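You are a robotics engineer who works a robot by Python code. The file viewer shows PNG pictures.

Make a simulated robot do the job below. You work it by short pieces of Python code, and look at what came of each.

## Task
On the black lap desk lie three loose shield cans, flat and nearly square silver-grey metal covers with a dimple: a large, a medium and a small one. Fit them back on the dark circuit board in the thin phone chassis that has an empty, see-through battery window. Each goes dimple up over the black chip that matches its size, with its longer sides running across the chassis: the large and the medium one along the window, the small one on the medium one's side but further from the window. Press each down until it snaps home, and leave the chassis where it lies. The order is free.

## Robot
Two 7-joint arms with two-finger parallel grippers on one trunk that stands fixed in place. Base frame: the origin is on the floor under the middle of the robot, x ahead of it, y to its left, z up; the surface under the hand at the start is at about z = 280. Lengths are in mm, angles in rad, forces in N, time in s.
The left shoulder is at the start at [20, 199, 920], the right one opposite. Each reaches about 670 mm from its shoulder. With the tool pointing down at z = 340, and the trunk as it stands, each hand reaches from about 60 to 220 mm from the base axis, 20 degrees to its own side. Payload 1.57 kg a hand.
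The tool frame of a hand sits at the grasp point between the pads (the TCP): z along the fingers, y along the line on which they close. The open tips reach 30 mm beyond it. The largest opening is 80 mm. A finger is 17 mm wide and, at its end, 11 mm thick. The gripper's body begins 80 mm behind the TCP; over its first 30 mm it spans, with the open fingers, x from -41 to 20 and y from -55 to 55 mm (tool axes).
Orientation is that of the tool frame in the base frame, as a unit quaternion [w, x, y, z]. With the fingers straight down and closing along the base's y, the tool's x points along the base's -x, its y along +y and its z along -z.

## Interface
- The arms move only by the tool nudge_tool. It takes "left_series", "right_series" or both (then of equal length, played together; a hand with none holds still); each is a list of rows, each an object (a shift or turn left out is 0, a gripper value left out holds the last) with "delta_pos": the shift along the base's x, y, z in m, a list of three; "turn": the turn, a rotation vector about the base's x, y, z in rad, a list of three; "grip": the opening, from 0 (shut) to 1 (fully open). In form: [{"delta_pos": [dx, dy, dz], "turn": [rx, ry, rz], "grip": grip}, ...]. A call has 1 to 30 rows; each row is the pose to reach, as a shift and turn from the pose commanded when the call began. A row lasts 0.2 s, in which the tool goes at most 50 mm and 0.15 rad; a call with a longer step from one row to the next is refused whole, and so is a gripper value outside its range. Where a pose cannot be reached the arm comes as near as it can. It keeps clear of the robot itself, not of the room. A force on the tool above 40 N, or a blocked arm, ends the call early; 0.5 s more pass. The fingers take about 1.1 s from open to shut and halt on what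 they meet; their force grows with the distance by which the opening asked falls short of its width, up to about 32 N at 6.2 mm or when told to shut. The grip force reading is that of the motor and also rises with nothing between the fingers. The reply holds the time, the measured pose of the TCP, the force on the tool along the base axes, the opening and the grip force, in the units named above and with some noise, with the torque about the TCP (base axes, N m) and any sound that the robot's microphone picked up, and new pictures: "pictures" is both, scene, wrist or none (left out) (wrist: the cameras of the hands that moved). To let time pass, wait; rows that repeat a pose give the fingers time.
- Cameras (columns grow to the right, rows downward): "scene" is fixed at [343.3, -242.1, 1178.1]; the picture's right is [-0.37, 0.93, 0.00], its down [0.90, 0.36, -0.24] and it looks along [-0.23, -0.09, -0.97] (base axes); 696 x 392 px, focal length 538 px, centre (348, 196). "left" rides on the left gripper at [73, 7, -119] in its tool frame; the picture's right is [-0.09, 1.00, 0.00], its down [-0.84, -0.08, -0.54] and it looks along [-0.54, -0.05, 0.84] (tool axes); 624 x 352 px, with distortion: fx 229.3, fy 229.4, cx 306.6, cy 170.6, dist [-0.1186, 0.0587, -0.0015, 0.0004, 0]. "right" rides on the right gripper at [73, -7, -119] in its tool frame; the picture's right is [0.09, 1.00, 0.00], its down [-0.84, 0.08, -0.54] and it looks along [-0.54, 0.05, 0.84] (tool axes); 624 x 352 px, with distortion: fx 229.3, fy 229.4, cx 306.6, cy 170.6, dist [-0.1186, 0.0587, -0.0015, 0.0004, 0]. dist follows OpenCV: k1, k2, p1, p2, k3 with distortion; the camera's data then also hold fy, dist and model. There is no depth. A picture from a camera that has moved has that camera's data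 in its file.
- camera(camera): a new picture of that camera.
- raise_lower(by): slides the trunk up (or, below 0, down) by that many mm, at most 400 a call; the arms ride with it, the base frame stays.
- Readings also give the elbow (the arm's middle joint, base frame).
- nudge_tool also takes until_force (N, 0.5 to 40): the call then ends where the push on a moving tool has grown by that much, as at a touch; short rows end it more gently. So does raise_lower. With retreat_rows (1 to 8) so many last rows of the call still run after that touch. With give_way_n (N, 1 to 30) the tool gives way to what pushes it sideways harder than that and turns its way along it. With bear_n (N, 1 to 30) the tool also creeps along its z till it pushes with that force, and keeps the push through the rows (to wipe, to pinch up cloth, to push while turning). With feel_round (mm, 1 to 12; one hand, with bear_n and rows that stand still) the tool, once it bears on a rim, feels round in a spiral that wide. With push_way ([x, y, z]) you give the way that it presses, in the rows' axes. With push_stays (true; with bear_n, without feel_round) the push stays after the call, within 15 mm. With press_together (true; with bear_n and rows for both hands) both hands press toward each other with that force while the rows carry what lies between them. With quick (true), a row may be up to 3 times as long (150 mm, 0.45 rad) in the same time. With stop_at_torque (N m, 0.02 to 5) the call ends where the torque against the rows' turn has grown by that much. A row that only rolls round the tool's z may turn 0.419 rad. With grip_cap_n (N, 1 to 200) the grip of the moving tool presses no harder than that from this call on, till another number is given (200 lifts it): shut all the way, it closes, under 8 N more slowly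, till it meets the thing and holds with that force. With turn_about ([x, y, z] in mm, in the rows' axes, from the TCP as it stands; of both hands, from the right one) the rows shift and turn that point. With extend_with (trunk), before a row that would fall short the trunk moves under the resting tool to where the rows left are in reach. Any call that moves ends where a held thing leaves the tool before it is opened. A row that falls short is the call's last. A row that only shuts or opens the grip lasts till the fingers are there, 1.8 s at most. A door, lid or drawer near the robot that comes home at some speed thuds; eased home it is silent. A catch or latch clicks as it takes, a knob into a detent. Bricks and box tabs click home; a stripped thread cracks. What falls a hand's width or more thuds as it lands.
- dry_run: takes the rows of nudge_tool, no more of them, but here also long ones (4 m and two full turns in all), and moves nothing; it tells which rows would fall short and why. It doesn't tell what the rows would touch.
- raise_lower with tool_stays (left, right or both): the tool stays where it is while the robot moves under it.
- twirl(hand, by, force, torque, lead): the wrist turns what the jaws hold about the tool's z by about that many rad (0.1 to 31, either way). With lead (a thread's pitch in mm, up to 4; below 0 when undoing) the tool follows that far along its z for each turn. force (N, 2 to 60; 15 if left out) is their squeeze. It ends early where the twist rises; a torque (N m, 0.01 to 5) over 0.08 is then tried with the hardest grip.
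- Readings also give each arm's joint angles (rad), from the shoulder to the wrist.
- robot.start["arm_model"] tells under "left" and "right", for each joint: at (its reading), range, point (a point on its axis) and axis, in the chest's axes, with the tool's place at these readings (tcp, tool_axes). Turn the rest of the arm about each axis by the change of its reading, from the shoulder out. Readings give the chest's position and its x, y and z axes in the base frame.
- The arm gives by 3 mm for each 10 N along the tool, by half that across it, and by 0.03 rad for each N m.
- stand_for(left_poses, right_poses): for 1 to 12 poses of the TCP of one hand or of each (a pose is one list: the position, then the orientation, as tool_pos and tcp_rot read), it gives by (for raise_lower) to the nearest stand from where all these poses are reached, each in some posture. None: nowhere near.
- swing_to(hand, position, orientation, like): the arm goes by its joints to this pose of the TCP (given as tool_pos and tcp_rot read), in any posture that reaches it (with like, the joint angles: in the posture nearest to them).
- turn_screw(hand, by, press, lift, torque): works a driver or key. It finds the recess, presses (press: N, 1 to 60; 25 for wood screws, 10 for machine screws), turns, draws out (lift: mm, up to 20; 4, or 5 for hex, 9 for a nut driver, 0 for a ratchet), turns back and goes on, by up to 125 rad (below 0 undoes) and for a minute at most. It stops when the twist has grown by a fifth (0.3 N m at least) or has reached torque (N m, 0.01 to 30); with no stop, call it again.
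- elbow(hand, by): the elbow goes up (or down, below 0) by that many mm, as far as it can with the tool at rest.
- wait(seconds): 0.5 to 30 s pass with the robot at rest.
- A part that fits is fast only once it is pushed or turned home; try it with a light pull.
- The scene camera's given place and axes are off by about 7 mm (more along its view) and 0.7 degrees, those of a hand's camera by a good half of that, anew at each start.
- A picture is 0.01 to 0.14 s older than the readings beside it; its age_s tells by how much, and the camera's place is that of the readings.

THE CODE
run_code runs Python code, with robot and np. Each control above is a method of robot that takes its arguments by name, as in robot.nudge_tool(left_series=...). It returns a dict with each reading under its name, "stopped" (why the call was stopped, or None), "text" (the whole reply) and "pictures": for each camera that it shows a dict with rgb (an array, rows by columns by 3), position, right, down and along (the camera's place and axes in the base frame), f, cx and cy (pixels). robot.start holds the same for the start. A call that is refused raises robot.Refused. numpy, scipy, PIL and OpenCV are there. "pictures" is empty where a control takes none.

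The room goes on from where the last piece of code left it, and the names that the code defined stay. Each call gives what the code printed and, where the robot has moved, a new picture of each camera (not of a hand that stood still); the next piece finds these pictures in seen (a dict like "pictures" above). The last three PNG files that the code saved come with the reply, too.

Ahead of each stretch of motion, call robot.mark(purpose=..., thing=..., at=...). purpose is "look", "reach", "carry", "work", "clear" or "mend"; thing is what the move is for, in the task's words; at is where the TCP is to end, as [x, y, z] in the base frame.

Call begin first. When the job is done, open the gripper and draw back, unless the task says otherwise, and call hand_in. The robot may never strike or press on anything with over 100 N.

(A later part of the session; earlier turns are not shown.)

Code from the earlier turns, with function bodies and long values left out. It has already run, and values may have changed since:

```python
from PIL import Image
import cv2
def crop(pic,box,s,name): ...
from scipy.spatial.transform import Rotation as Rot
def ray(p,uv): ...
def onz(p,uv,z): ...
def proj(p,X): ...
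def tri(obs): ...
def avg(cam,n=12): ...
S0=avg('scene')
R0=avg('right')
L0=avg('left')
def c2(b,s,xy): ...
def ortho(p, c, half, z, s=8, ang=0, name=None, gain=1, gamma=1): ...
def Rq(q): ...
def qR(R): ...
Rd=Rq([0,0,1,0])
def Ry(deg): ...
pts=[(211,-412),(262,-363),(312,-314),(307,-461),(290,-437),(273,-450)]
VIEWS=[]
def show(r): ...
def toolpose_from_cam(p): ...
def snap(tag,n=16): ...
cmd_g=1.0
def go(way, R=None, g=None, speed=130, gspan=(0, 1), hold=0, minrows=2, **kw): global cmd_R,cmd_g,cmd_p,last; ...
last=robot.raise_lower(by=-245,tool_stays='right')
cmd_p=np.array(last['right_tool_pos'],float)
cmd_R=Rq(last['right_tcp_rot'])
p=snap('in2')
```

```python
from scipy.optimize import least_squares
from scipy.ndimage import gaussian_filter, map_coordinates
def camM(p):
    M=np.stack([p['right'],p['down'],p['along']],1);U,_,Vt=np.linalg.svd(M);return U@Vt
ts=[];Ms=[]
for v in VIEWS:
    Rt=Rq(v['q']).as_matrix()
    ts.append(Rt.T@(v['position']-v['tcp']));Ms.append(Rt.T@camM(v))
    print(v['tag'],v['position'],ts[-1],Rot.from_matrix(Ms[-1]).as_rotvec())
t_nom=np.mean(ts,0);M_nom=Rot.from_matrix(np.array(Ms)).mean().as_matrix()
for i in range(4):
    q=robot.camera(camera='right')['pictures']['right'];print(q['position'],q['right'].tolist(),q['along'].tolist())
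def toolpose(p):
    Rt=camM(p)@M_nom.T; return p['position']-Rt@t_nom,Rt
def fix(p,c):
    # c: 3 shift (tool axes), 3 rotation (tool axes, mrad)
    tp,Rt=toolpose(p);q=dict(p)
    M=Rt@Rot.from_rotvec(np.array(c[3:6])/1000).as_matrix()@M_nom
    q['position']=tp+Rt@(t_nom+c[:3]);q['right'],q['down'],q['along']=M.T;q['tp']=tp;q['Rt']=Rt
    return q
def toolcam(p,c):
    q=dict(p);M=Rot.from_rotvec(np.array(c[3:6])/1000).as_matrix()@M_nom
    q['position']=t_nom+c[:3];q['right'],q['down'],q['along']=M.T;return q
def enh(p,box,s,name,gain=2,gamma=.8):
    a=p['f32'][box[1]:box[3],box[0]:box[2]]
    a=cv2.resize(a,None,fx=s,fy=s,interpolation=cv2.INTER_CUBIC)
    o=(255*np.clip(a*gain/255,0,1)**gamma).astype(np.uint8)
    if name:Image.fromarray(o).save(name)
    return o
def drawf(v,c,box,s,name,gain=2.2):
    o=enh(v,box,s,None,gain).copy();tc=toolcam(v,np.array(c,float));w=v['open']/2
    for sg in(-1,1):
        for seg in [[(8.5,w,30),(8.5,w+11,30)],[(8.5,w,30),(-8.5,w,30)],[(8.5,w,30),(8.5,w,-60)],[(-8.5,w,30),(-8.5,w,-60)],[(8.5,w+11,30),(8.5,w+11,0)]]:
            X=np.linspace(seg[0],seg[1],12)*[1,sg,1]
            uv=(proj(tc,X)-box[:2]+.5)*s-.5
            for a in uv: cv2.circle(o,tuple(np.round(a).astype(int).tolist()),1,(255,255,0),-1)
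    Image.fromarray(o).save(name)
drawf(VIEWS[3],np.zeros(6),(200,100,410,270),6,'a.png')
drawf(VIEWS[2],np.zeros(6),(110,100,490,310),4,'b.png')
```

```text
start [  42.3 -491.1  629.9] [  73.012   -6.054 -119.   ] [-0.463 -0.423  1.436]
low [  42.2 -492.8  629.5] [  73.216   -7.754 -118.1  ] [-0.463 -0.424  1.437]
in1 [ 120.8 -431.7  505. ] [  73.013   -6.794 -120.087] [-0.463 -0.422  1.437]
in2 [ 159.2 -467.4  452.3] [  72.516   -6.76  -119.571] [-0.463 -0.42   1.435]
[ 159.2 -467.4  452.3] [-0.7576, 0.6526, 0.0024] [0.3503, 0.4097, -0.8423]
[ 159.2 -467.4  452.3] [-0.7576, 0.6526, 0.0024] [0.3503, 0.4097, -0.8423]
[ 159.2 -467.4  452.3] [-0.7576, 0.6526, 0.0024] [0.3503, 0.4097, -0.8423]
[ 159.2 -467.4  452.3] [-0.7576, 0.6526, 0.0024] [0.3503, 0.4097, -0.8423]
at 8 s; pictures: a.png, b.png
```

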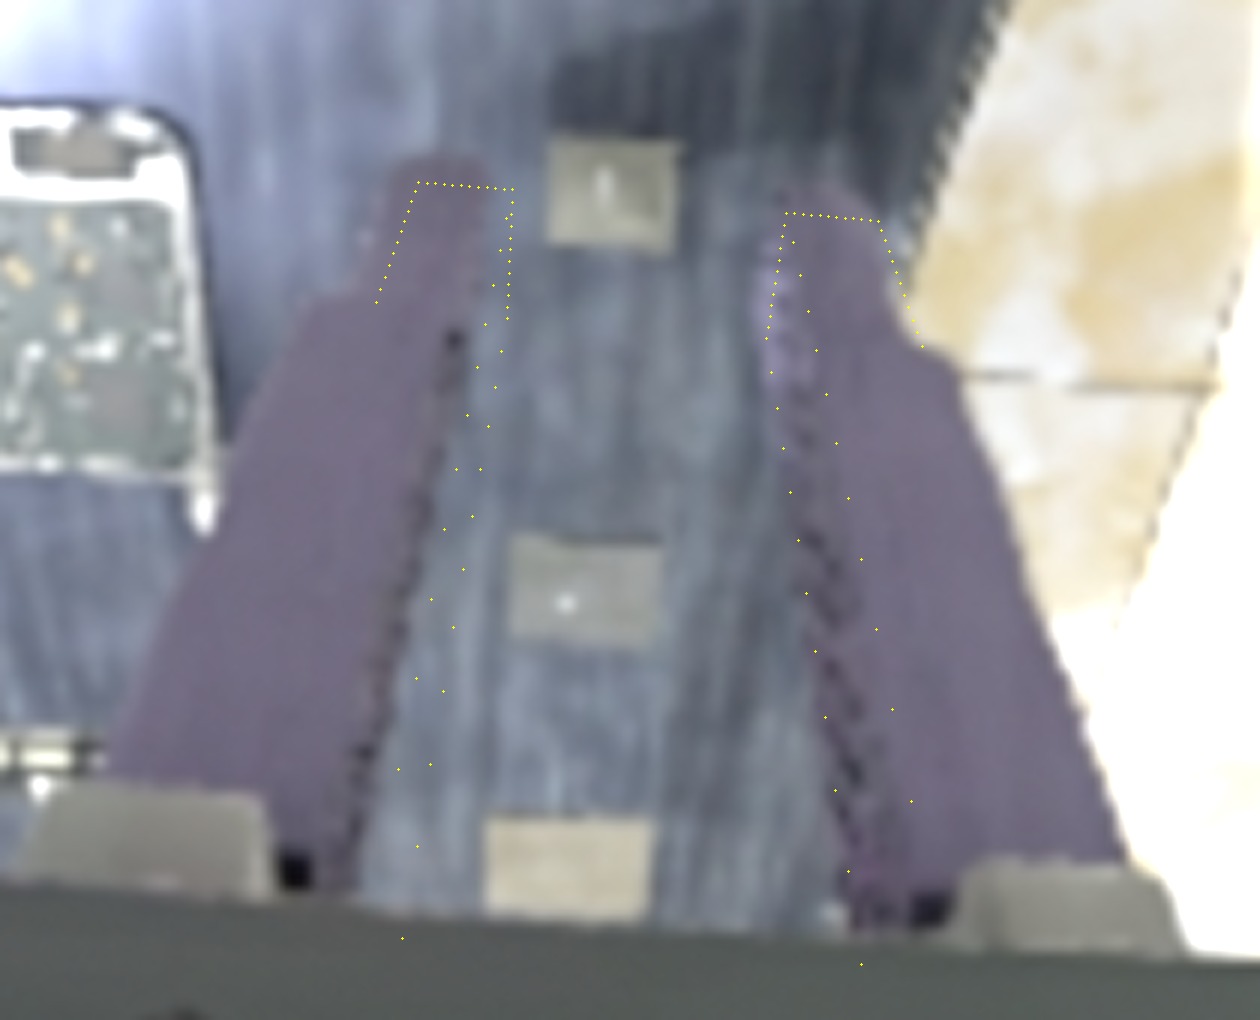

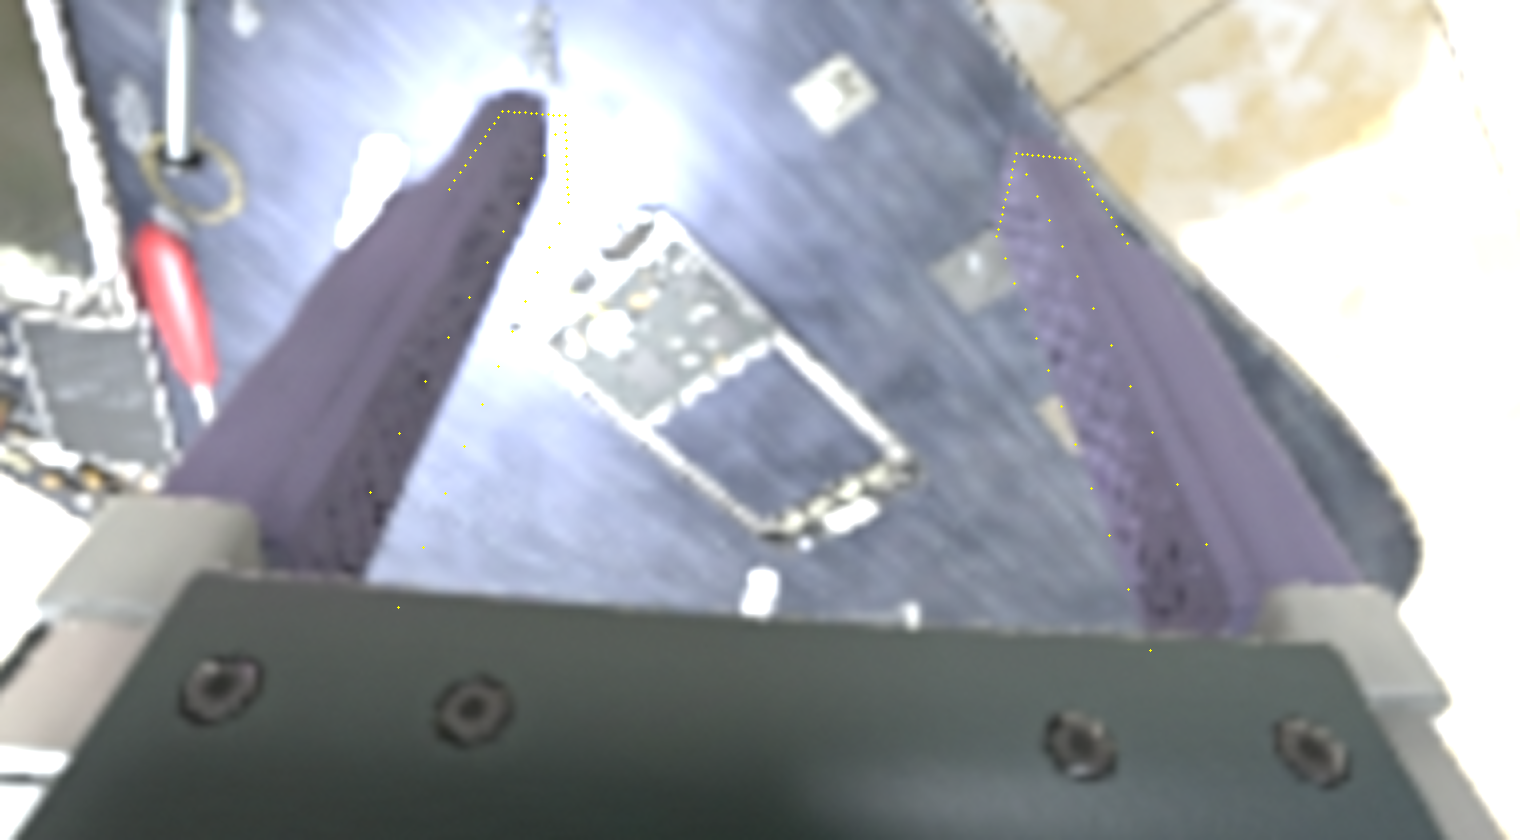

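```python
def gray(p): return p['f32']@np.array([.3,.5,.2],np.float32)
def handmask(p):
    m=np.ones(p['rgb'].shape[:2],np.uint8)
    if 'open' not in p:
        m[:]=1
        cv2.fillPoly(m,[np.array([(300,0),(696,0),(696,392),(560,392),(510,300),(620,280),(630,180),(345,175)]),np.array([(150,0),(280,0),(285,135),(180,110)])],0); return m
    tc=toolcam(p,np.array([-2,2,0,0,0,0.]));w=p['open']/2
    for sg in(-1,1):
        X=np.array([(x,sg*y,z) for x in(-12,13) for (y,z) in((w-3,32),(w+14,32),(w-3,-70),(w+22,-70),(w+19,0))])
        cv2.fillConvexPoly(m,cv2.convexHull(proj(tc,X).round().astype(np.int32)),0)
    if p.get('held'):
        X=np.array([(x,y,30) for x in(-20,20) for y in(-w-2,w+2)]);cv2.fillConvexPoly(m,cv2.convexHull(proj(tc,X).round().astype(np.int32)),0)
    cv2.fillPoly(m,[np.array([(130,218),(465,240),(510,352),(75,352),(88,285)])],0)
    return m
def rect(p,x0,y0,nx,ny,res,z):
    X,Y=np.meshgrid(x0+res*np.arange(nx),y0+res*np.arange(ny))
    W=np.stack([X,Y,np.full_like(X,z)],-1).reshape(-1,3).astype(float)
    uv=proj(p,W).reshape(ny,nx,2).astype(np.float32)
    front=((W-p['position'])@p['along']).reshape(ny,nx)>20
    g=cv2.remap(np.log(gray(p)+8),uv[...,0],uv[...,1],cv2.INTER_CUBIC)
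    m=cv2.remap(handmask(p),uv[...,0],uv[...,1],cv2.INTER_NEAREST)*front
    f=p['f32']; warm=(cv2.GaussianBlur(f[...,0]-f[...,2],(0,0),2)>4).astype(np.uint8)
    wm=cv2.remap(warm,uv[...,0],uv[...,1],cv2.INTER_NEAREST)
    if z<100: m=m*wm
    return g,m
def match(pa,pb,z,x0,y0,nx,ny,res,hw=16,sr=12,th=.8,s1=1.2,s2=6):
    A,ma=rect(pa,x0,y0,nx,ny,res,z);B,mb=rect(pb,x0,y0,nx,ny,res,z)
    def bp(g,m):
        m=m.astype(np.float32);f=lambda s:cv2.GaussianBlur(g*m,(0,0),s)/(cv2.GaussianBlur(m,(0,0),s)+1e-6)
        return (f(s1)-f(s2))*m
    A=bp(A,ma);B=bp(B,mb);out=[]
    for j in range(hw+sr,ny-hw-sr,hw):
        for i in range(hw+sr,nx-hw-sr,hw):
            if ma[j-hw:j+hw+1,i-hw:i+hw+1].mean()<.98 or mb[j-hw-3:j+hw+4,i-hw-3:i+hw+4].mean()<.98: continue
            T=A[j-hw:j+hw+1,i-hw:i+hw+1]
            C=cv2.matchTemplate(B[j-hw-sr:j+hw+sr+1,i-hw-sr:i+hw+sr+1],T,cv2.TM_CCOEFF_NORMED)
            b,a=np.unravel_index(C.argmax(),C.shape)
            if C[b,a]<th or min(a,b)==0 or max(a,b)==2*sr: continue
            gq=np.array([C[b,a+1]-C[b,a-1],C[b+1,a]-C[b-1,a]])/2
            hxy=(C[b+1,a+1]+C[b-1,a-1]-C[b+1,a-1]-C[b-1,a+1])/4
            H=-np.array([[C[b,a+1]+C[b,a-1]-2*C[b,a],hxy],[hxy,C[b+1,a]+C[b-1,a]-2*C[b,a]]])
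            ev=np.linalg.eigvalsh(H)
            if ev[0]<.012: continue
            d=np.array([a-sr,b-sr])+np.linalg.solve(H,gq)
            Xa=np.array([x0+res*i,y0+res*j,z]);Xb=Xa+np.r_[d*res,0]
            out.append((proj(pa,Xa)[0],proj(pb,Xb)[0],float(C[b,a]),float(T.std()),Xa))
    return out
import itertools
cal=np.array([-2,2,0,0,0,0.])
def fixS(p,c):
    q=dict(p);M=Rot.from_rotvec(np.array(c[3:6])/1000).as_matrix()@camM(p);q['position']=p['position']+c[:3];q['right'],q['down'],q['along']=M.T;return q
scal=np.array([-9,0,0,0,0,0.])
MT={}
def cams(): return {'S':fixS(S0,scal),**{i:fix(v,cal) for i,v in enumerate(VIEWS)}}
def domatch(a,b,zt=280):
    C=cams()
    MT[a,b,'t']=match(C[a],C[b],zt,40,-760,520,560,1.0)
    MT[a,b,'f']=match(C[a],C[b],0,-400,-1200,500,560,3.0,th=.85)
    print(a,b,len(MT[a,b,'t']),sum(m[3]<.06 for m in MT[a,b,'t']),len(MT[a,b,'f']))
for a,b in itertools.combinations(['S',1,2,3],2): domatch(a,b)
```

```text
S 1 96 26 6
S 2 92 29 3
S 3 70 47 4
1 2 44 25 12
1 3 32 26 4
2 3 14 7 1
at 8 s; pictures: none, as the robot has not moved
```

```python
# symmetric features of the gripper in the right picture (screws)
def centroid_dark(p,uv,r=4):
    g=gray(p);u,v=uv
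    for _ in range(8):
        U,V=np.meshgrid(np.arange(-r,r+.01,.25),np.arange(-r,r+.01,.25))
        val=map_coordinates(g,[v+V,u+U],order=3);m=(U*U+V*V<=r*r)
        w=np.clip(np.percentile(val[m],45)-val,0,None)*m
        u+=(w*U).sum()/w.sum();v+=(w*V).sum()/w.sum()
    return np.array([u,v])
SC=[centroid_dark(VIEWS[2],c2((110,100),4,a)) for a in[(220,690),(474,711),(1080,745),(1312,751)]]
print(SC)
def solve(extra=None,verbose=True):
    n=len(VIEWS)
    def unpack(x):
        c=x[:6];s=x[6:12];zt=x[12];C={'S':fixS(S0,s)}
        for i,v in enumerate(VIEWS): C[i]=fix(fixS(v,x[13+6*i:19+6*i]),c)
        return c,s,zt,C
    def res(x,info=False):
        c,s,zt,C=unpack(x);R=[]
        for (a,b,k),ms in MT.items():
            if not ms: continue
            ua=np.array([m[0] for m in ms]);ub=np.array([m[1] for m in ms]);flat=np.array([m[3]<.06 or k=='f' for m in ms])
            z=zt if k=='t' else 0
            e=(onz(C[a],ua,z)-onz(C[b],ub,z))[:,:2]
            d=(onz(C[a],ua,z+1)-onz(C[b],ub,z+1))[:,:2]-e
            dn=d/np.linalg.norm(d,axis=1,keepdims=True)
            e2=np.stack([e[:,0]*dn[:,1]-e[:,1]*dn[:,0],(e*dn).sum(1)*flat],1)/(0.6 if k=='t' else 1.8)
            if info: print(a,b,k,len(ms),np.median(np.abs(e2[:,0])).round(2),np.median(e2[flat,1]).round(2) if flat.any() else None)
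            e2=e2.ravel();R.append(np.sign(e2)*np.sqrt(2*np.log1p(e2**2/2)))
        R+=[c[:3]/2.5,c[3:]/5,s[:3]/8,s[3:]/10,[(zt-280)/3]]
        R.append((x[13:].reshape(-1,6)/[.5,.5,.5,1.5,1.5,1.5]).ravel())
        tc=toolcam(VIEWS[0],c)
        Y=[]
        for uv in SC:
            r=ray(tc,uv)[0];Y.append(tc['position']+r*(20-tc['position'][0])/r[0])
        Y=np.array(Y)
        if info: print(Y)
        R.append([(Y[0,1]+Y[3,1])/.5,(Y[1,1]+Y[2,1])/.5,(Y[0,2]-Y[3,2])/.5])
        if extra: R.append(extra(c,zt,C))
        return np.concatenate(R)
    x0=np.r_[cal,scal,280,np.zeros(6*n)]
    o=least_squares(res,x0)
    sd=np.sqrt(np.diag(np.linalg.inv(o.jac.T@o.jac)))
    if verbose: res(o.x,True)
    print('cal',o.x[:6],sd[:6],'\nscene',o.x[6:12],'\nzt',o.x[12],sd[12]);print(o.x[13:].reshape(-1,6))
    return unpack(o.x)
cal,scal,zt,C=solve()
for a,b in itertools.combinations(['S',1,2,3],2): domatch(a,b,zt)
cal,scal,zt,C=solve()
drawf(VIEWS[3],cal,(200,100,410,270),6,'a.png')
drawf(VIEWS[2],cal,(110,100,490,310),4,'b.png')
```

```text
[array([164.416, 270.977]), array([227.608, 276.644]), array([379.764, 285.58 ]), array([437.437, 286.984])]
S 1 t 96 0.48 -0.15
S 1 f 6 0.2 -0.1
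S 2 t 92 0.4 0.06
S 2 f 3 0.13 -1.1
S 3 t 70 0.22 0.04
S 3 f 4 0.03 0.49
1 2 t 44 0.37 0.42
1 2 f 12 0.22 0.12
1 3 t 32 0.53 0.04
1 3 f 4 0.83 0.3
2 3 t 14 0.44 0.07
2 3 f 1 0.04 0.17
[[ 20.    -33.804 -89.619]
 [ 20.    -18.503 -89.618]
 [ 20.     18.608 -89.736]
 [ 20.     33.891 -89.739]]
cal [ -1.142   2.503  -0.434   3.202 -11.359  -3.792] [0.914 0.288 1.514 1.561 1.36  3.604] 
scene [-3.521 -5.463 -1.28  10.471  6.21   5.94 ] 
zt 279.83040525641445 1.2832517028730535
[[-0.    -0.     0.     0.     0.     0.   ]
 [-0.089  0.468  0.131  0.37   0.316  1.022]
 [ 0.674 -0.215 -0.563 -0.395 -0.142  0.595]
 [-0.571 -0.232  0.451  0.757 -0.914 -1.087]]
S 1 91 23 5
S 2 89 27 2
S 3 73 47 3
1 2 42 21 13
1 3 30 22 4
2 3 14 7 1
S 1 t 91 0.33 -0.06
S 1 f 5 0.19 -0.33
S 2 t 89 0.5 -0.05
S 2 f 2 0.14 -0.68
S 3 t 73 0.23 -0.03
S 3 f 3 0.14 0.25
1 2 t 42 0.36 0.35
1 2 f 13 0.15 0.03
1 3 t 30 0.58 0.01
1 3 f 4 0.64 0.31
2 3 t 14 0.35 0.23
2 3 f 1 0.14 0.14
[[ 20.    -33.795 -89.798]
 [ 20.    -18.495 -89.797]
 [ 20.     18.611 -89.913]
 [ 20.     33.891 -89.915]]
cal [ -1.15    2.516  -0.613   3.294 -11.276  -3.723] [0.92  0.289 1.538 1.63  1.362 3.609] 
scene [-2.491 -6.829 -2.153 11.504  7.549  5.362] 
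zt 280.19638656598016 1.3388123387381097
[[ 0.    -0.     0.     0.     0.    -0.   ]
 [ 0.004  0.497  0.217  0.352  0.496  1.02 ]
 [ 0.623 -0.223 -0.627 -0.443 -0.438  0.745]
 [-0.617 -0.248  0.436  0.717 -0.778 -1.216]]
at 8 s; pictures: a.png, b.png
```

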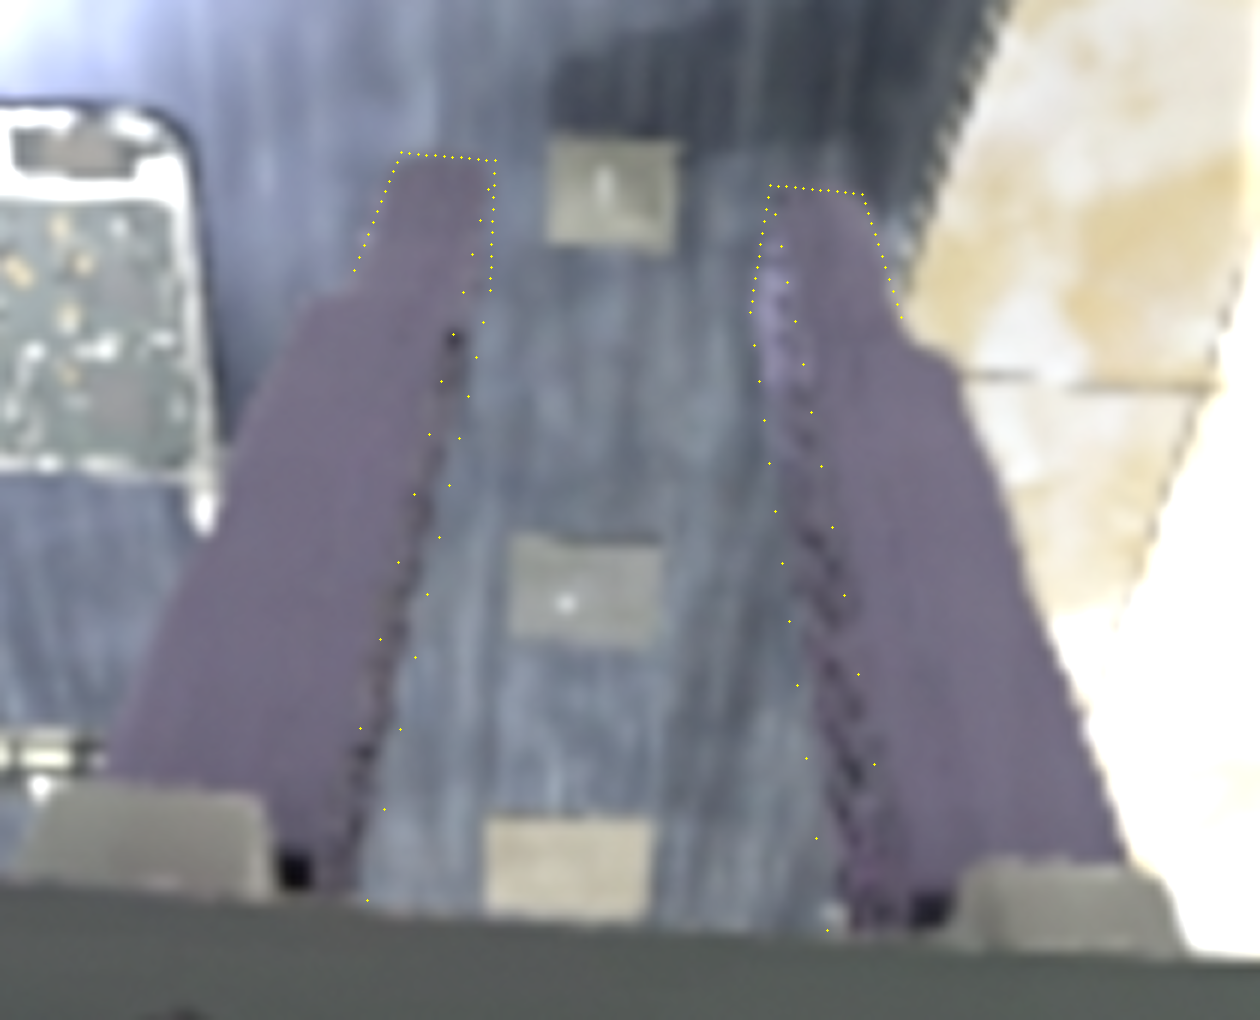

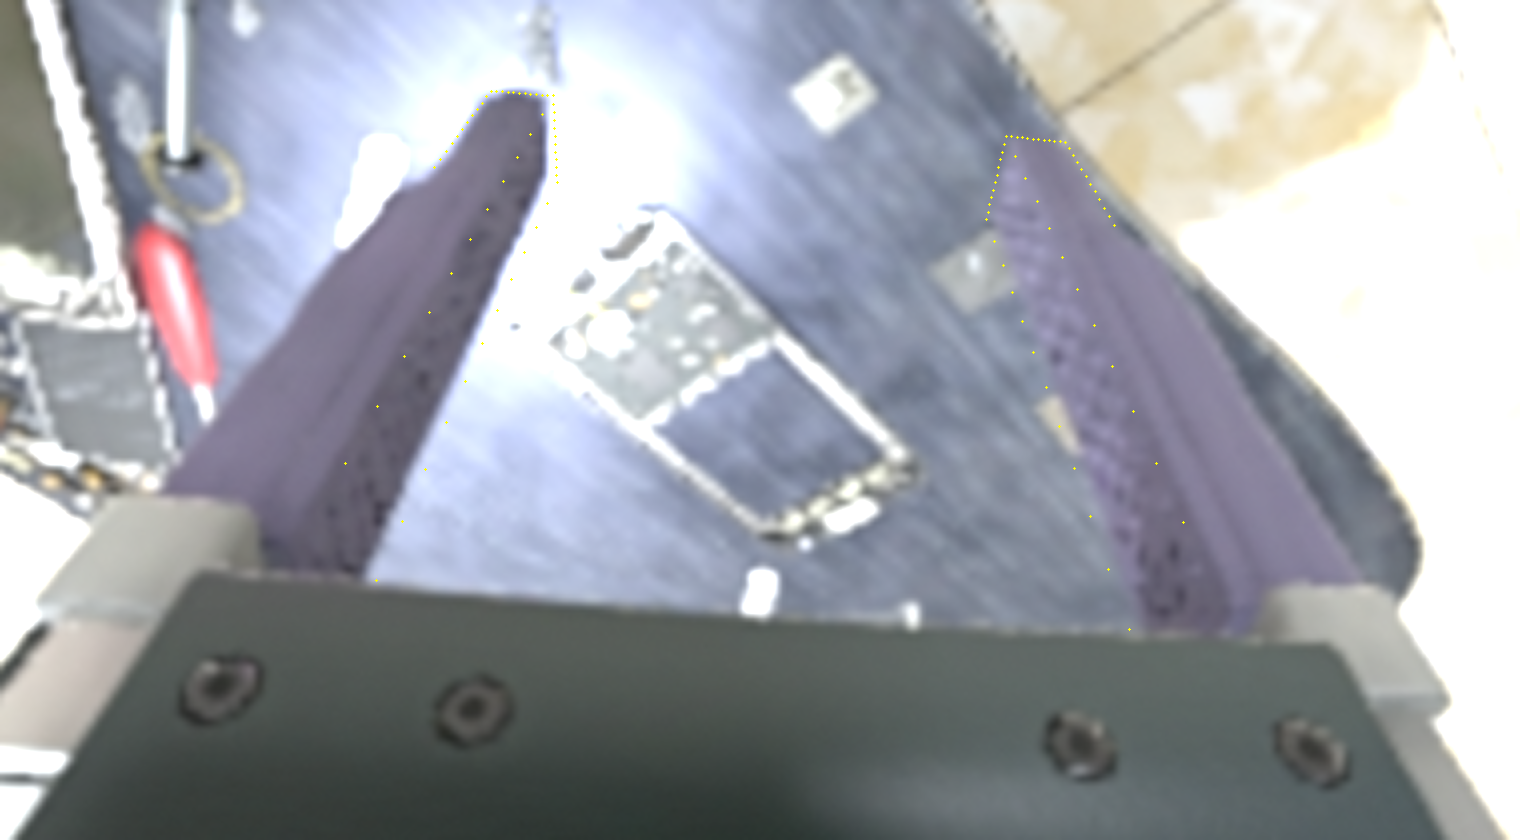

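```python
def rectpts(x,n=9,fr=.36):
    # x: cx,cy,ang(deg, direction u),lu,lv
    a=np.radians(x[2]);eu=np.array([np.cos(a),np.sin(a)]);ev=np.array([-np.sin(a),np.cos(a)])
    P=[];N=[]
    for nrm,tan,d,l in((eu,ev,x[3],x[4]),(-eu,ev,x[3],x[4]),(ev,eu,x[4],x[3]),(-ev,eu,x[4],x[3])):
        for t in np.linspace(-fr,fr,n): P.append(np.array(x[:2])+nrm*d/2+tan*t*l);N.append(nrm)
    return np.array(P),np.array(N)
def fitrect(p,x,z,w=(1,.5,-.5),rng=2.0,n=15,sides=(0,1,2,3),size=None):
    img=p['f32']@np.array(w,np.float32);x=np.array(x,float)
    for it in range(4):
        Pp,N=rectpts(x,n);ts=np.arange(-rng,rng+.01,.1);E=[]
        for a,nn in zip(Pp,N):
            uv=proj(p,np.c_[a+ts[:,None]*nn,np.full(len(ts),z)])
            v=map_coordinates(img,[uv[:,1],uv[:,0]],order=3);g=-np.gradient(v)
            g=np.clip(g-.5*g.max(),0,None)+1e-9;E.append(a+nn*(g@ts)/g.sum())
        E=np.array(E);m=np.repeat([s in sides for s in range(4)],n)
        def f(y):
            Q,M=rectpts(y,n);r=((E-Q)*M).sum(1)[m]
            return np.r_[r,(y-x)*1e-3] if size is None else np.r_[r,(y-x)*1e-3,(y[3:]-size)*30]
        o=least_squares(f,x if size is None else np.r_[x[:3],size],loss='soft_l1',f_scale=.15);x=o.x
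    return x,np.std(o.fun[:m.sum()]).round(2)
for nm,x0 in(('small',(207,-412,44,15,17)),('med',(256,-364,44,20,23)),('large',(306,-315,44,27,30))):
    for k in('S',1,2,3):
        if nm!='small' and k in(1,2):continue
        print(nm,k,fitrect(C[k],x0,zt+2,rng=3))
print(C[3]['tp'],cmd_p,last['right_tool_pos'])
ims=[ortho(C[k],(288,-453),38,zt+4,8,ang=np.radians(44.5),gain=g) for k,g in(('S',2),(1,1.5),(2,1.2),(3,1.8))]
Image.fromarray(np.vstack([np.hstack(ims[:2]),np.hstack(ims[2:])])).save('a.png')
```

```text
small S (array([ 209.826, -411.816,   46.77 ,   12.669,   15.403]), np.float64(0.98))
small 1 (array([ 209.854, -410.455,   44.556,   16.23 ,   18.33 ]), np.float64(0.33))
small 2 (array([ 209.613, -410.406,   44.912,   15.436,   17.683]), np.float64(0.16))
small 3 (array([ 209.838, -410.941,   47.673,   15.215,   17.106]), np.float64(0.2))
med S (array([ 258.773, -364.285,   44.93 ,   15.406,   20.841]), np.float64(0.96))
med 3 (array([ 259.727, -360.884,   45.224,   21.229,   24.489]), np.float64(0.7))
large S (array([ 305.196, -315.183,   44.626,   18.101,   31.446]), np.float64(0.86))
large 3 (array([ 308.765, -311.424,   47.278,   29.621,   31.44 ]), np.float64(0.29))
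[ 205.995 -412.108  333.403] [ 207. -412.  335.] [206.5, -412.3, 332.6]
at 8 s; pictures: a.png
```

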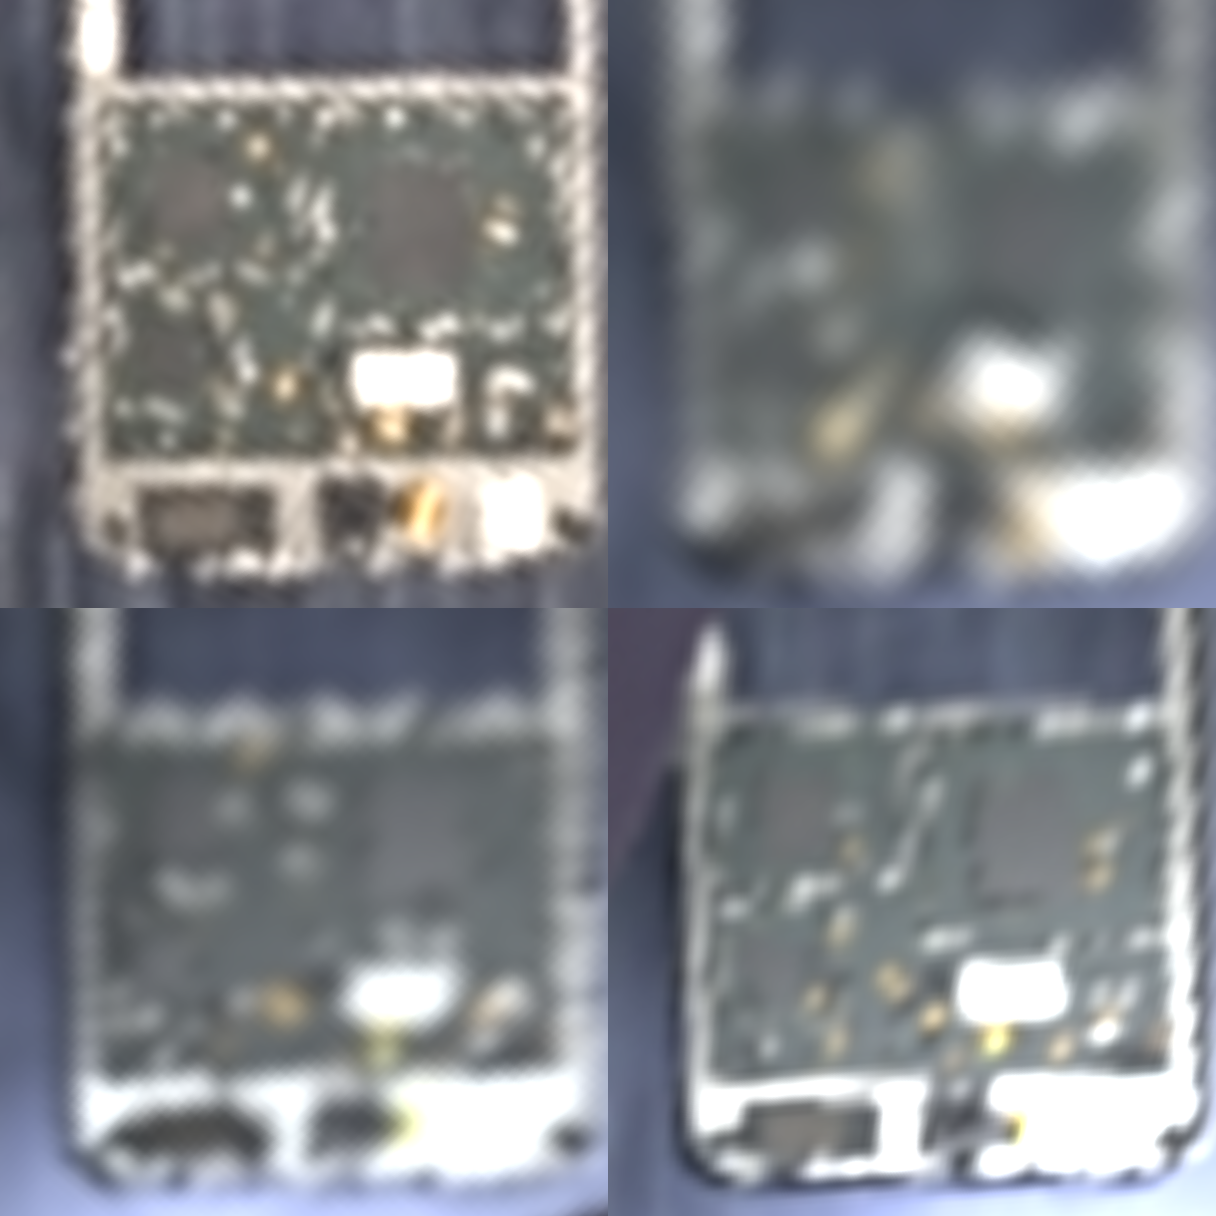

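```python
go([210.6,-410.8,316],Ry(46),g=27/80,speed=30)
snap('in3')
def touch(dz,step=.6,f=2.0,**kw):
    global cmd_p,last
    n=int(np.ceil(abs(dz)/step))
    rows=[{'delta_pos':[0,0,dz*(i+1)/n/1000]} for i in range(n)]
    p0=np.array(last['right_tool_pos'])
    r=robot.nudge_tool(right_series=rows,until_force=f,**kw);last=r;show(r)
    if r['stopped']: cmd_p[2]=r['right_tool_pos'][2]
    else: cmd_p[2]+=dz
    return r
r=touch(-8)
print(r['text'])
p=snap('down1')
print(toolpose(p)[0])
drawf(p,cal,(250,90,360,180),10,'a.png')
```

```text
{'stopped': None, 't': 9.4, 'right_tool_pos': [210.8, -411.5, 315.3], 'right_tcp_rot': [-0.002, -0.388, 0.922, 0.001], 'right_ft_force': [-0.4, 0.6, 0.4], 'right_torque': [-0.02, -0.03, -0.02], 'right_opening': 26.9, 'right_grasp_force': 0.1, 'right_joint angles': [-0.716, 1.428, 0.171, 1.827, 1.3, -1.08, -0.536], 'right_elbow': [20.3, -435.6, 634.8], 'chest position': [-0.7, 0.6, 676.5]}
["right joints allow a turn about the tool's z of: [4.363, -2.443]"]
{'stopped': "stopped in row 11 (right hand): the force on the tool changed by as much as was asked; the commanded pose now lies on the row's line, as far along as the tool got", 't': 12.1, 'right_tool_pos': [212.0, -411.2, 311.1], 'right_tcp_rot': [-0.001, -0.388, 0.922, 0.001], 'right_ft_force': [-0.2, -0.8, 0.4], 'right_torque': [0.0, -0.05, 0.0], 'right_opening': 26.9, 'right_grasp_force': 0.0, 'right_joint angles': [-0.653, 1.452, 0.072, 1.813, 1.309, -1.038, -0.527], 'right_elbow': [24.3, -437.6, 638.0], 'chest position': [-0.8, 0.6, 676.5]}
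["right joints allow a turn about the tool's z of: [5.76, -2.443]", "stopped in row 11 (right hand): the force on the tool changed by as much as was asked; the commanded pose now lies on the row's line, as far along as the tool got"]
t: 12.1
left_tool_pos: [241.8, -5.6, 315.7]
left_tcp_rot: [0.0, 0.0, 1.0, -0.001]
left_ft_force: [-0.1, 0.1, -0.1]
left_torque: [0.0, 0.02, -0.02]
left_opening: 80.2
left_grasp_force: 0.0
left_joint angles: [0.318, -0.08, -0.852, 1.74, 0.206, -2.004, 0.927]
left_elbow: [110.9, 162.5, 459.5]
right_tool_pos: [212.0, -411.2, 311.1]
right_tcp_rot: [-0.001, -0.388, 0.922, 0.001]
right_ft_force: [-0.2, -0.8, 0.4]
right_torque: [0.0, -0.05, 0.0]
right_opening: 26.9
right_grasp_force: 0.0
right_joint angles: [-0.653, 1.452, 0.072, 1.813, 1.309, -1.038, -0.527]
right_elbow: [24.3, -437.6, 638.0]
right joints allow a turn about the tool's z of: [5.76, -2.443]
trunk travel left (down, up): [-51.0, 1189.0]
chest position: [-0.8, 0.6, 676.5]
chest axes: [[1.0, 0.0, 0.0], [0.0, 1.0, 0.0], [0.0, 0.0, 1.0]]
stopped in row 11 (right hand): the force on the tool changed by as much as was asked; the commanded pose now lies on the row's line, as far along as the tool got
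[ 210.529 -411.65   309.146]
at 12 s; pictures: scene, right, a.png
```

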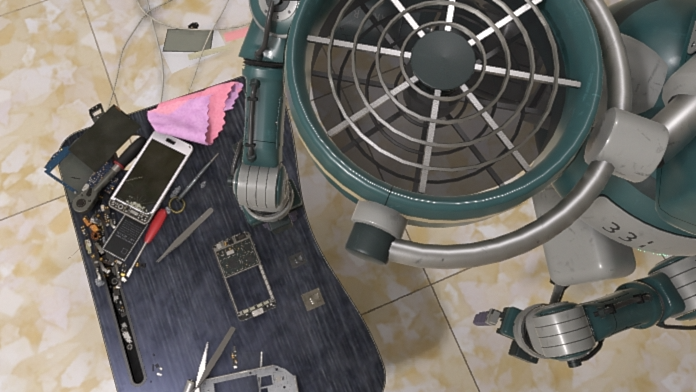

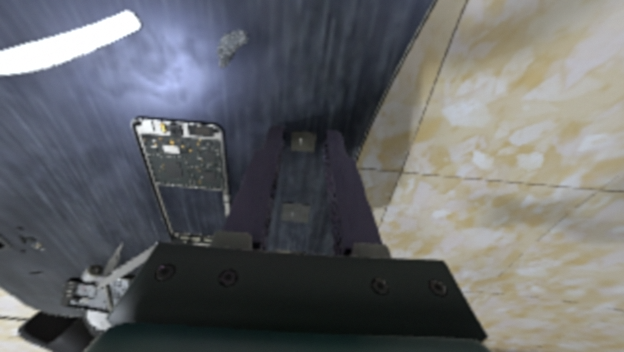

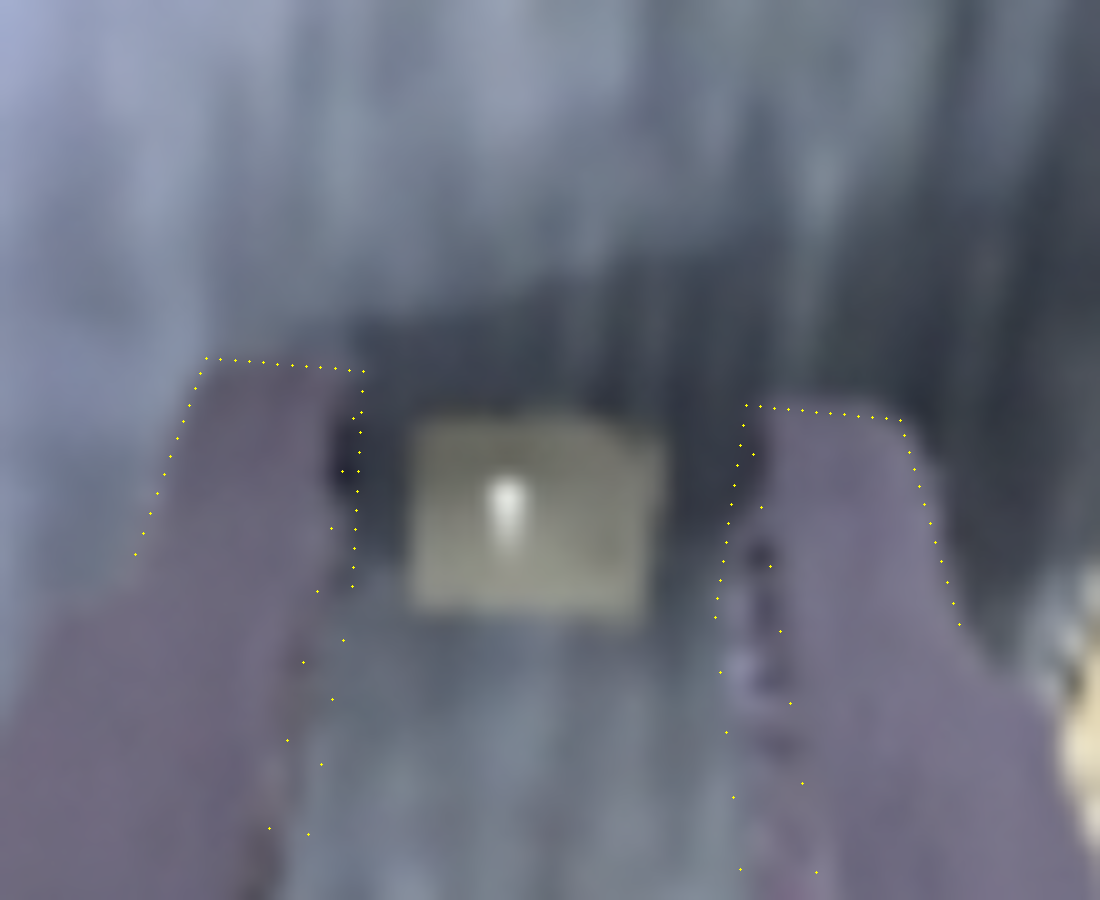

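```python
def grip(g,**kw):
    global last,cmd_g
    last=robot.nudge_tool(right_series=[{'grip':g}],**kw);cmd_g=g;show(last);return last
cmd_p[2]=310.4
grip(0,grip_cap_n=10)
p=snap('grip1');p['held']=1
print(toolpose(p)[0])
drawf(p,cal,(250,90,360,180),10,'a.png')
print(fitrect(toolcam(p,cal),(0,0,0,15,17.5),28))
```

```text
{'stopped': None, 't': 13.4, 'right_tool_pos': [212.0, -411.2, 311.1], 'right_tcp_rot': [-0.001, -0.388, 0.922, 0.001], 'right_ft_force': [-1.8, 0.6, 0.0], 'right_mean force': [-0.2, 0.14, 0.04], 'right_torque': [0.0, 0.02, 0.0], 'right_opening': 16.6, 'right_grasp_force': 9.5, 'right_joint angles': [-0.653, 1.452, 0.072, 1.813, 1.309, -1.038, -0.527], 'right_elbow': [24.3, -437.6, 638.0], 'chest position': [-0.8, 0.6, 676.5]}
["right joints allow a turn about the tool's z of: [5.76, -2.443]"]
[ 210.543 -411.65   309.151]
(array([-0.655, -0.008, -2.582, 15.279, 15.614]), np.float64(0.45))
at 13 s; pictures: scene, right, a.png
```

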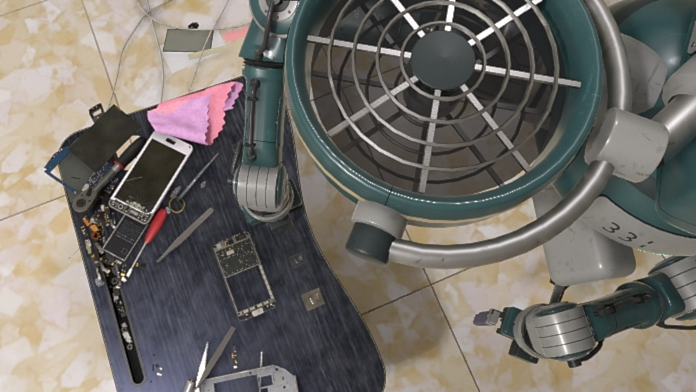

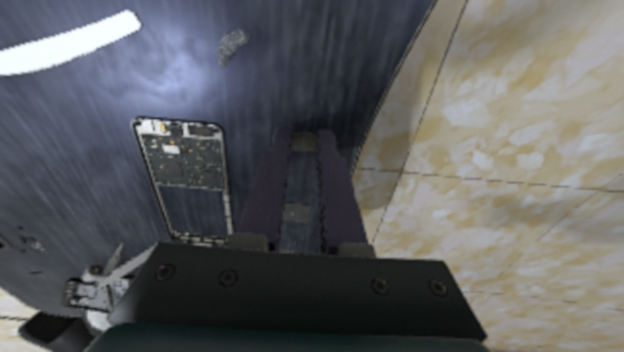

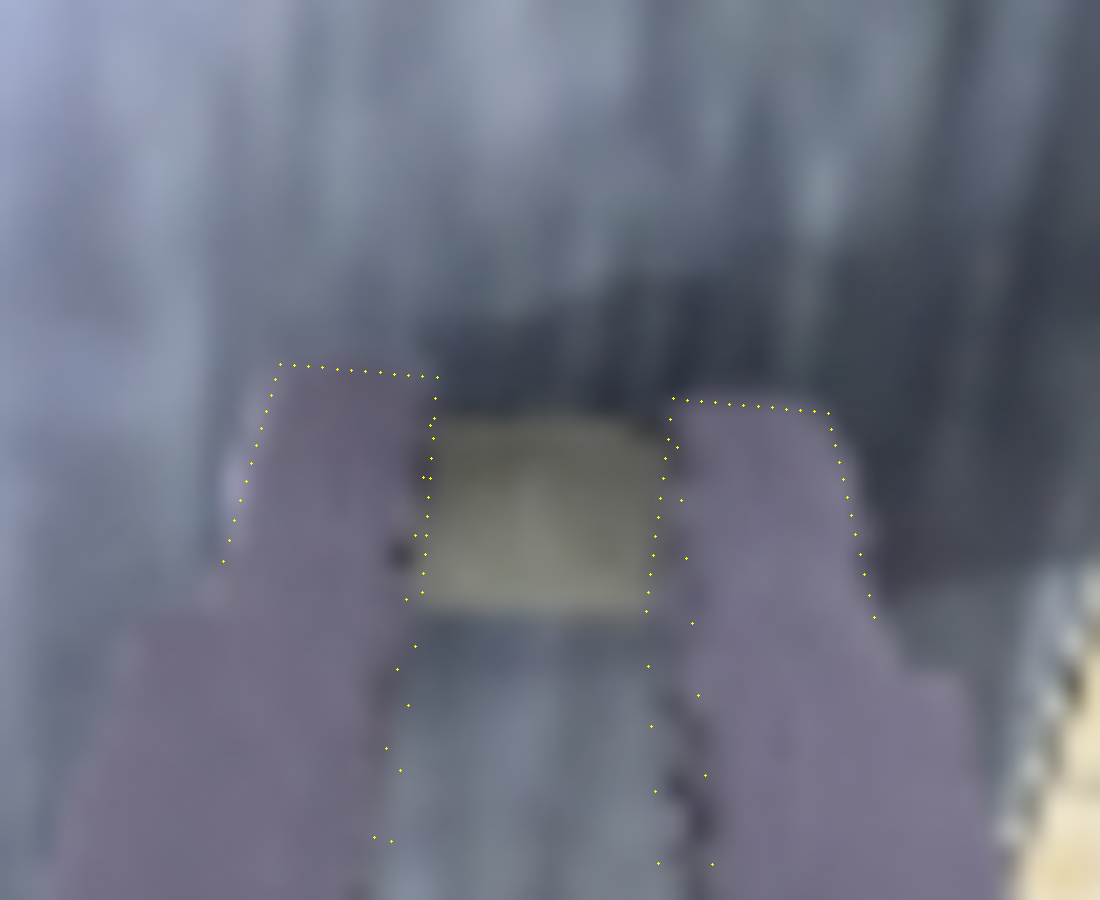

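```python
for a in('S',2,3): 
    for b in(4,5): domatch(a,b,zt)
domatch(4,5,zt)
def extra(c,zt,C): return [(C[5]['tp'][2]-30.2-zt)/.3]
cal,scal,zt,C=solve(extra,False)
ANG=45.5
def boardview(k,z,s=12,gain=1.8,half=36): return ortho(C[k] if not isinstance(k,dict) else k,(288,-453),half,z,s,ang=np.radians(ANG),gain=gain)
ims=[boardview(k,zt+4,9) for k in('S',3,4,5)]
Image.fromarray(np.vstack([np.hstack(ims[:2]),np.hstack(ims[2:])])).save('a.png')
for k in (3,4,5): print(C[k]['tp'],fitrect(C[k],(209.8,-410.8,46,15,17.5),zt+2))
```

```text
S 4 56 38 5
S 5 50 34 4
2 4 12 6 1
2 5 9 5 1
3 4 121 82 11
3 5 92 59 11
4 5 155 117 11
cal [ -1.998   2.635  -1.243   3.505 -11.653  -3.46 ] [0.742 0.279 0.541 1.208 1.092 3.607] 
scene [-2.319 -5.925 -1.528 10.598  6.418  5.269] 
zt 280.5447785916859 0.3762407973141103
[[ 0.     0.    -0.     0.     0.    -0.   ]
 [ 0.081  0.558  0.032  0.25   0.513  0.877]
 [ 0.77  -0.194 -0.835 -0.602 -0.535  0.67 ]
 [-0.184 -0.771 -0.056  0.165 -1.429 -1.589]
 [ 0.177  0.082 -0.734 -0.896 -1.231  0.956]
 [-0.835  0.348  1.618  1.579  2.144 -0.273]
 [ 0.     0.     0.     0.     0.     0.   ]]
[ 206.526 -412.714  332.911] (array([ 210.961, -410.955,   47.644,   15.204,   17.088]), np.float64(0.19))
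[ 209.744 -411.554  314.309] (array([ 211.245, -411.049,   44.949,   15.304,   17.563]), np.float64(0.3))
[ 209.454 -411.126  310.757] (array([ 211.197, -410.013,   48.105,   15.273,   17.325]), np.float64(0.24))
at 13 s; pictures: a.png
```

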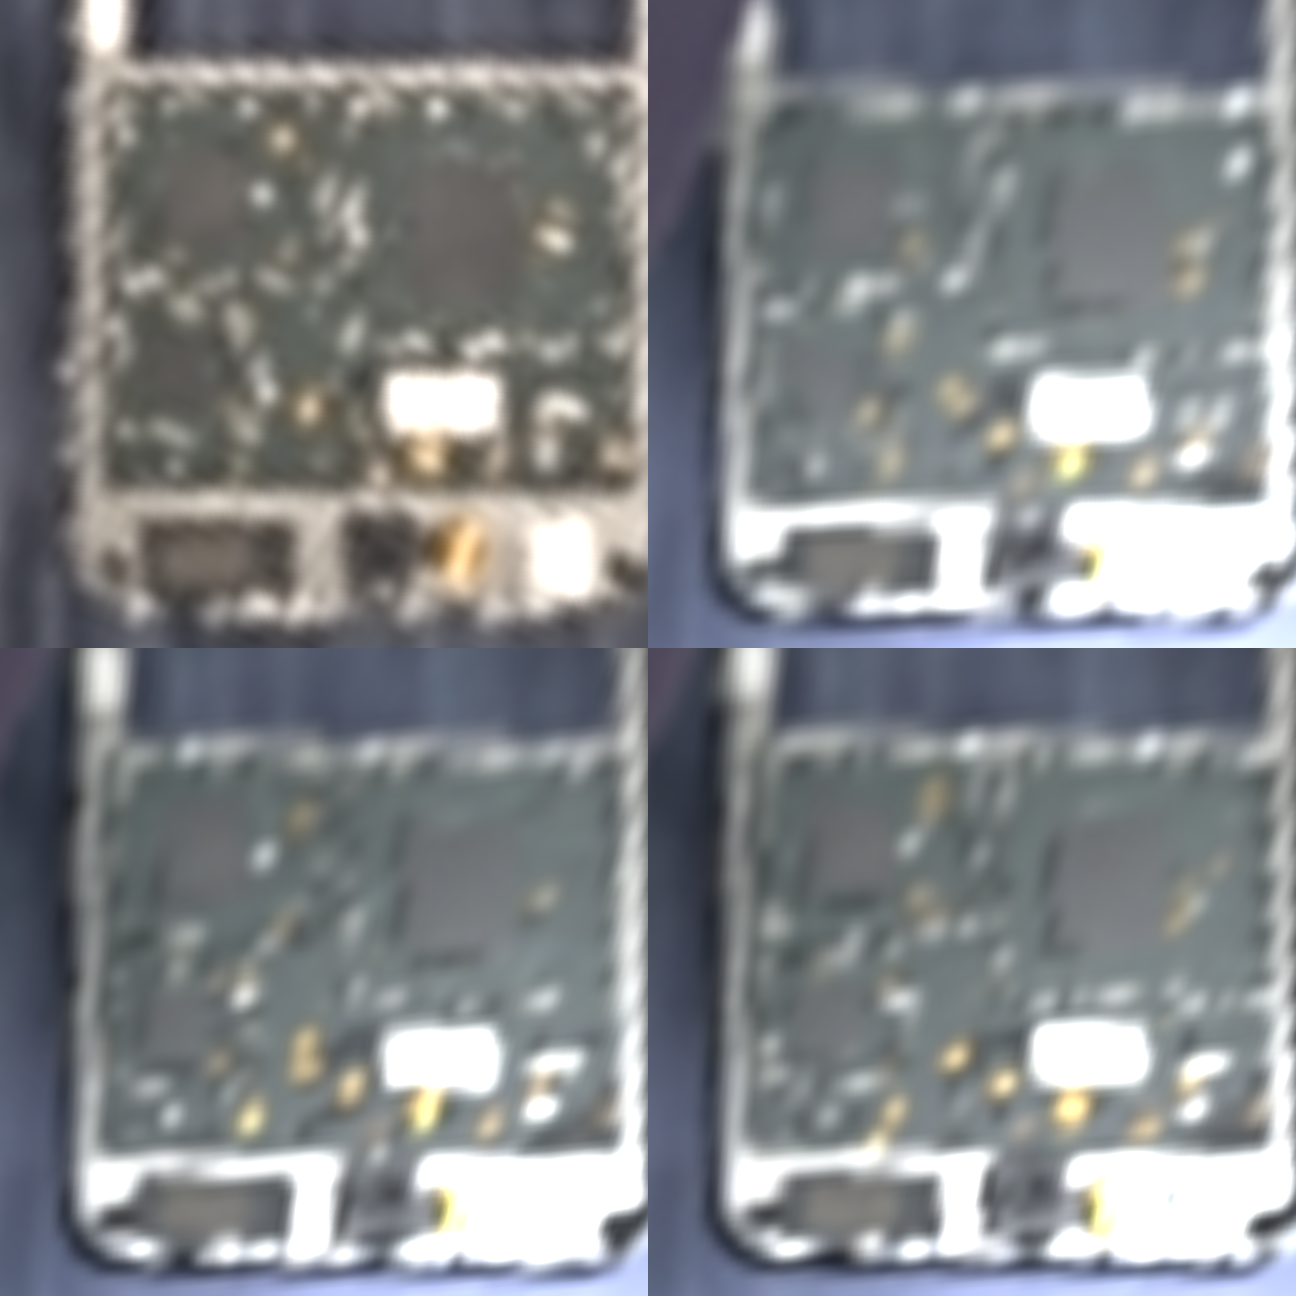

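```python
def uv2w(u,v,z=None):
    a=np.radians(ANG);p=np.array([288+u*np.cos(a)-v*np.sin(a),-453+u*np.sin(a)+v*np.cos(a)])
    return p if z is None else np.r_[p,z]
def w2uv(p):
    a=np.radians(ANG);d=np.array(p)[...,:2]-[288,-453];return np.stack([d@[np.cos(a),np.sin(a)],d@[-np.sin(a),np.cos(a)]],-1)
robot.mark(purpose='carry',thing='small shield can',at=[273,-445,315])
go([cmd_p+[0,0,14],uv2w(-8,48,327)],Ry(45.7),speed=60)
p=snap('c1a',48);p['held']=1
enh(p,(170,80,350,200),7,'a.png',1.6,1);
print(fitrect(toolcam(p,cal),(0,0,0,15,17.5),28))
a=robot.camera(camera='right')['pictures']['right']['rgb'].astype(float);print((a-p['f32'])[130:170,200:260].std((0,1)))
```

```text
{'stopped': None, 't': 14.9, 'right_tool_pos': [247.9, -426.2, 325.9], 'right_tcp_rot': [-0.002, -0.388, 0.922, 0.001], 'right_ft_force': [-0.2, -1.0, 1.1], 'right_torque': [0.03, 0.0, -0.02], 'right_opening': 16.6, 'right_grasp_force': 9.4, 'right_joint angles': [-0.981, 1.822, 0.215, 1.649, 1.691, -0.792, -0.616], 'right_elbow': [86.6, -427.9, 689.5], 'chest position': [-0.7, 0.6, 676.5]}
["right joints allow a turn about the tool's z of: [1.222, -2.269]"]
(array([-1.815,  0.509, -1.256, 15.409, 14.363]), np.float64(0.48))
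[1.152 1.159 1.111]
at 15 s; pictures: scene, right, a.png
```

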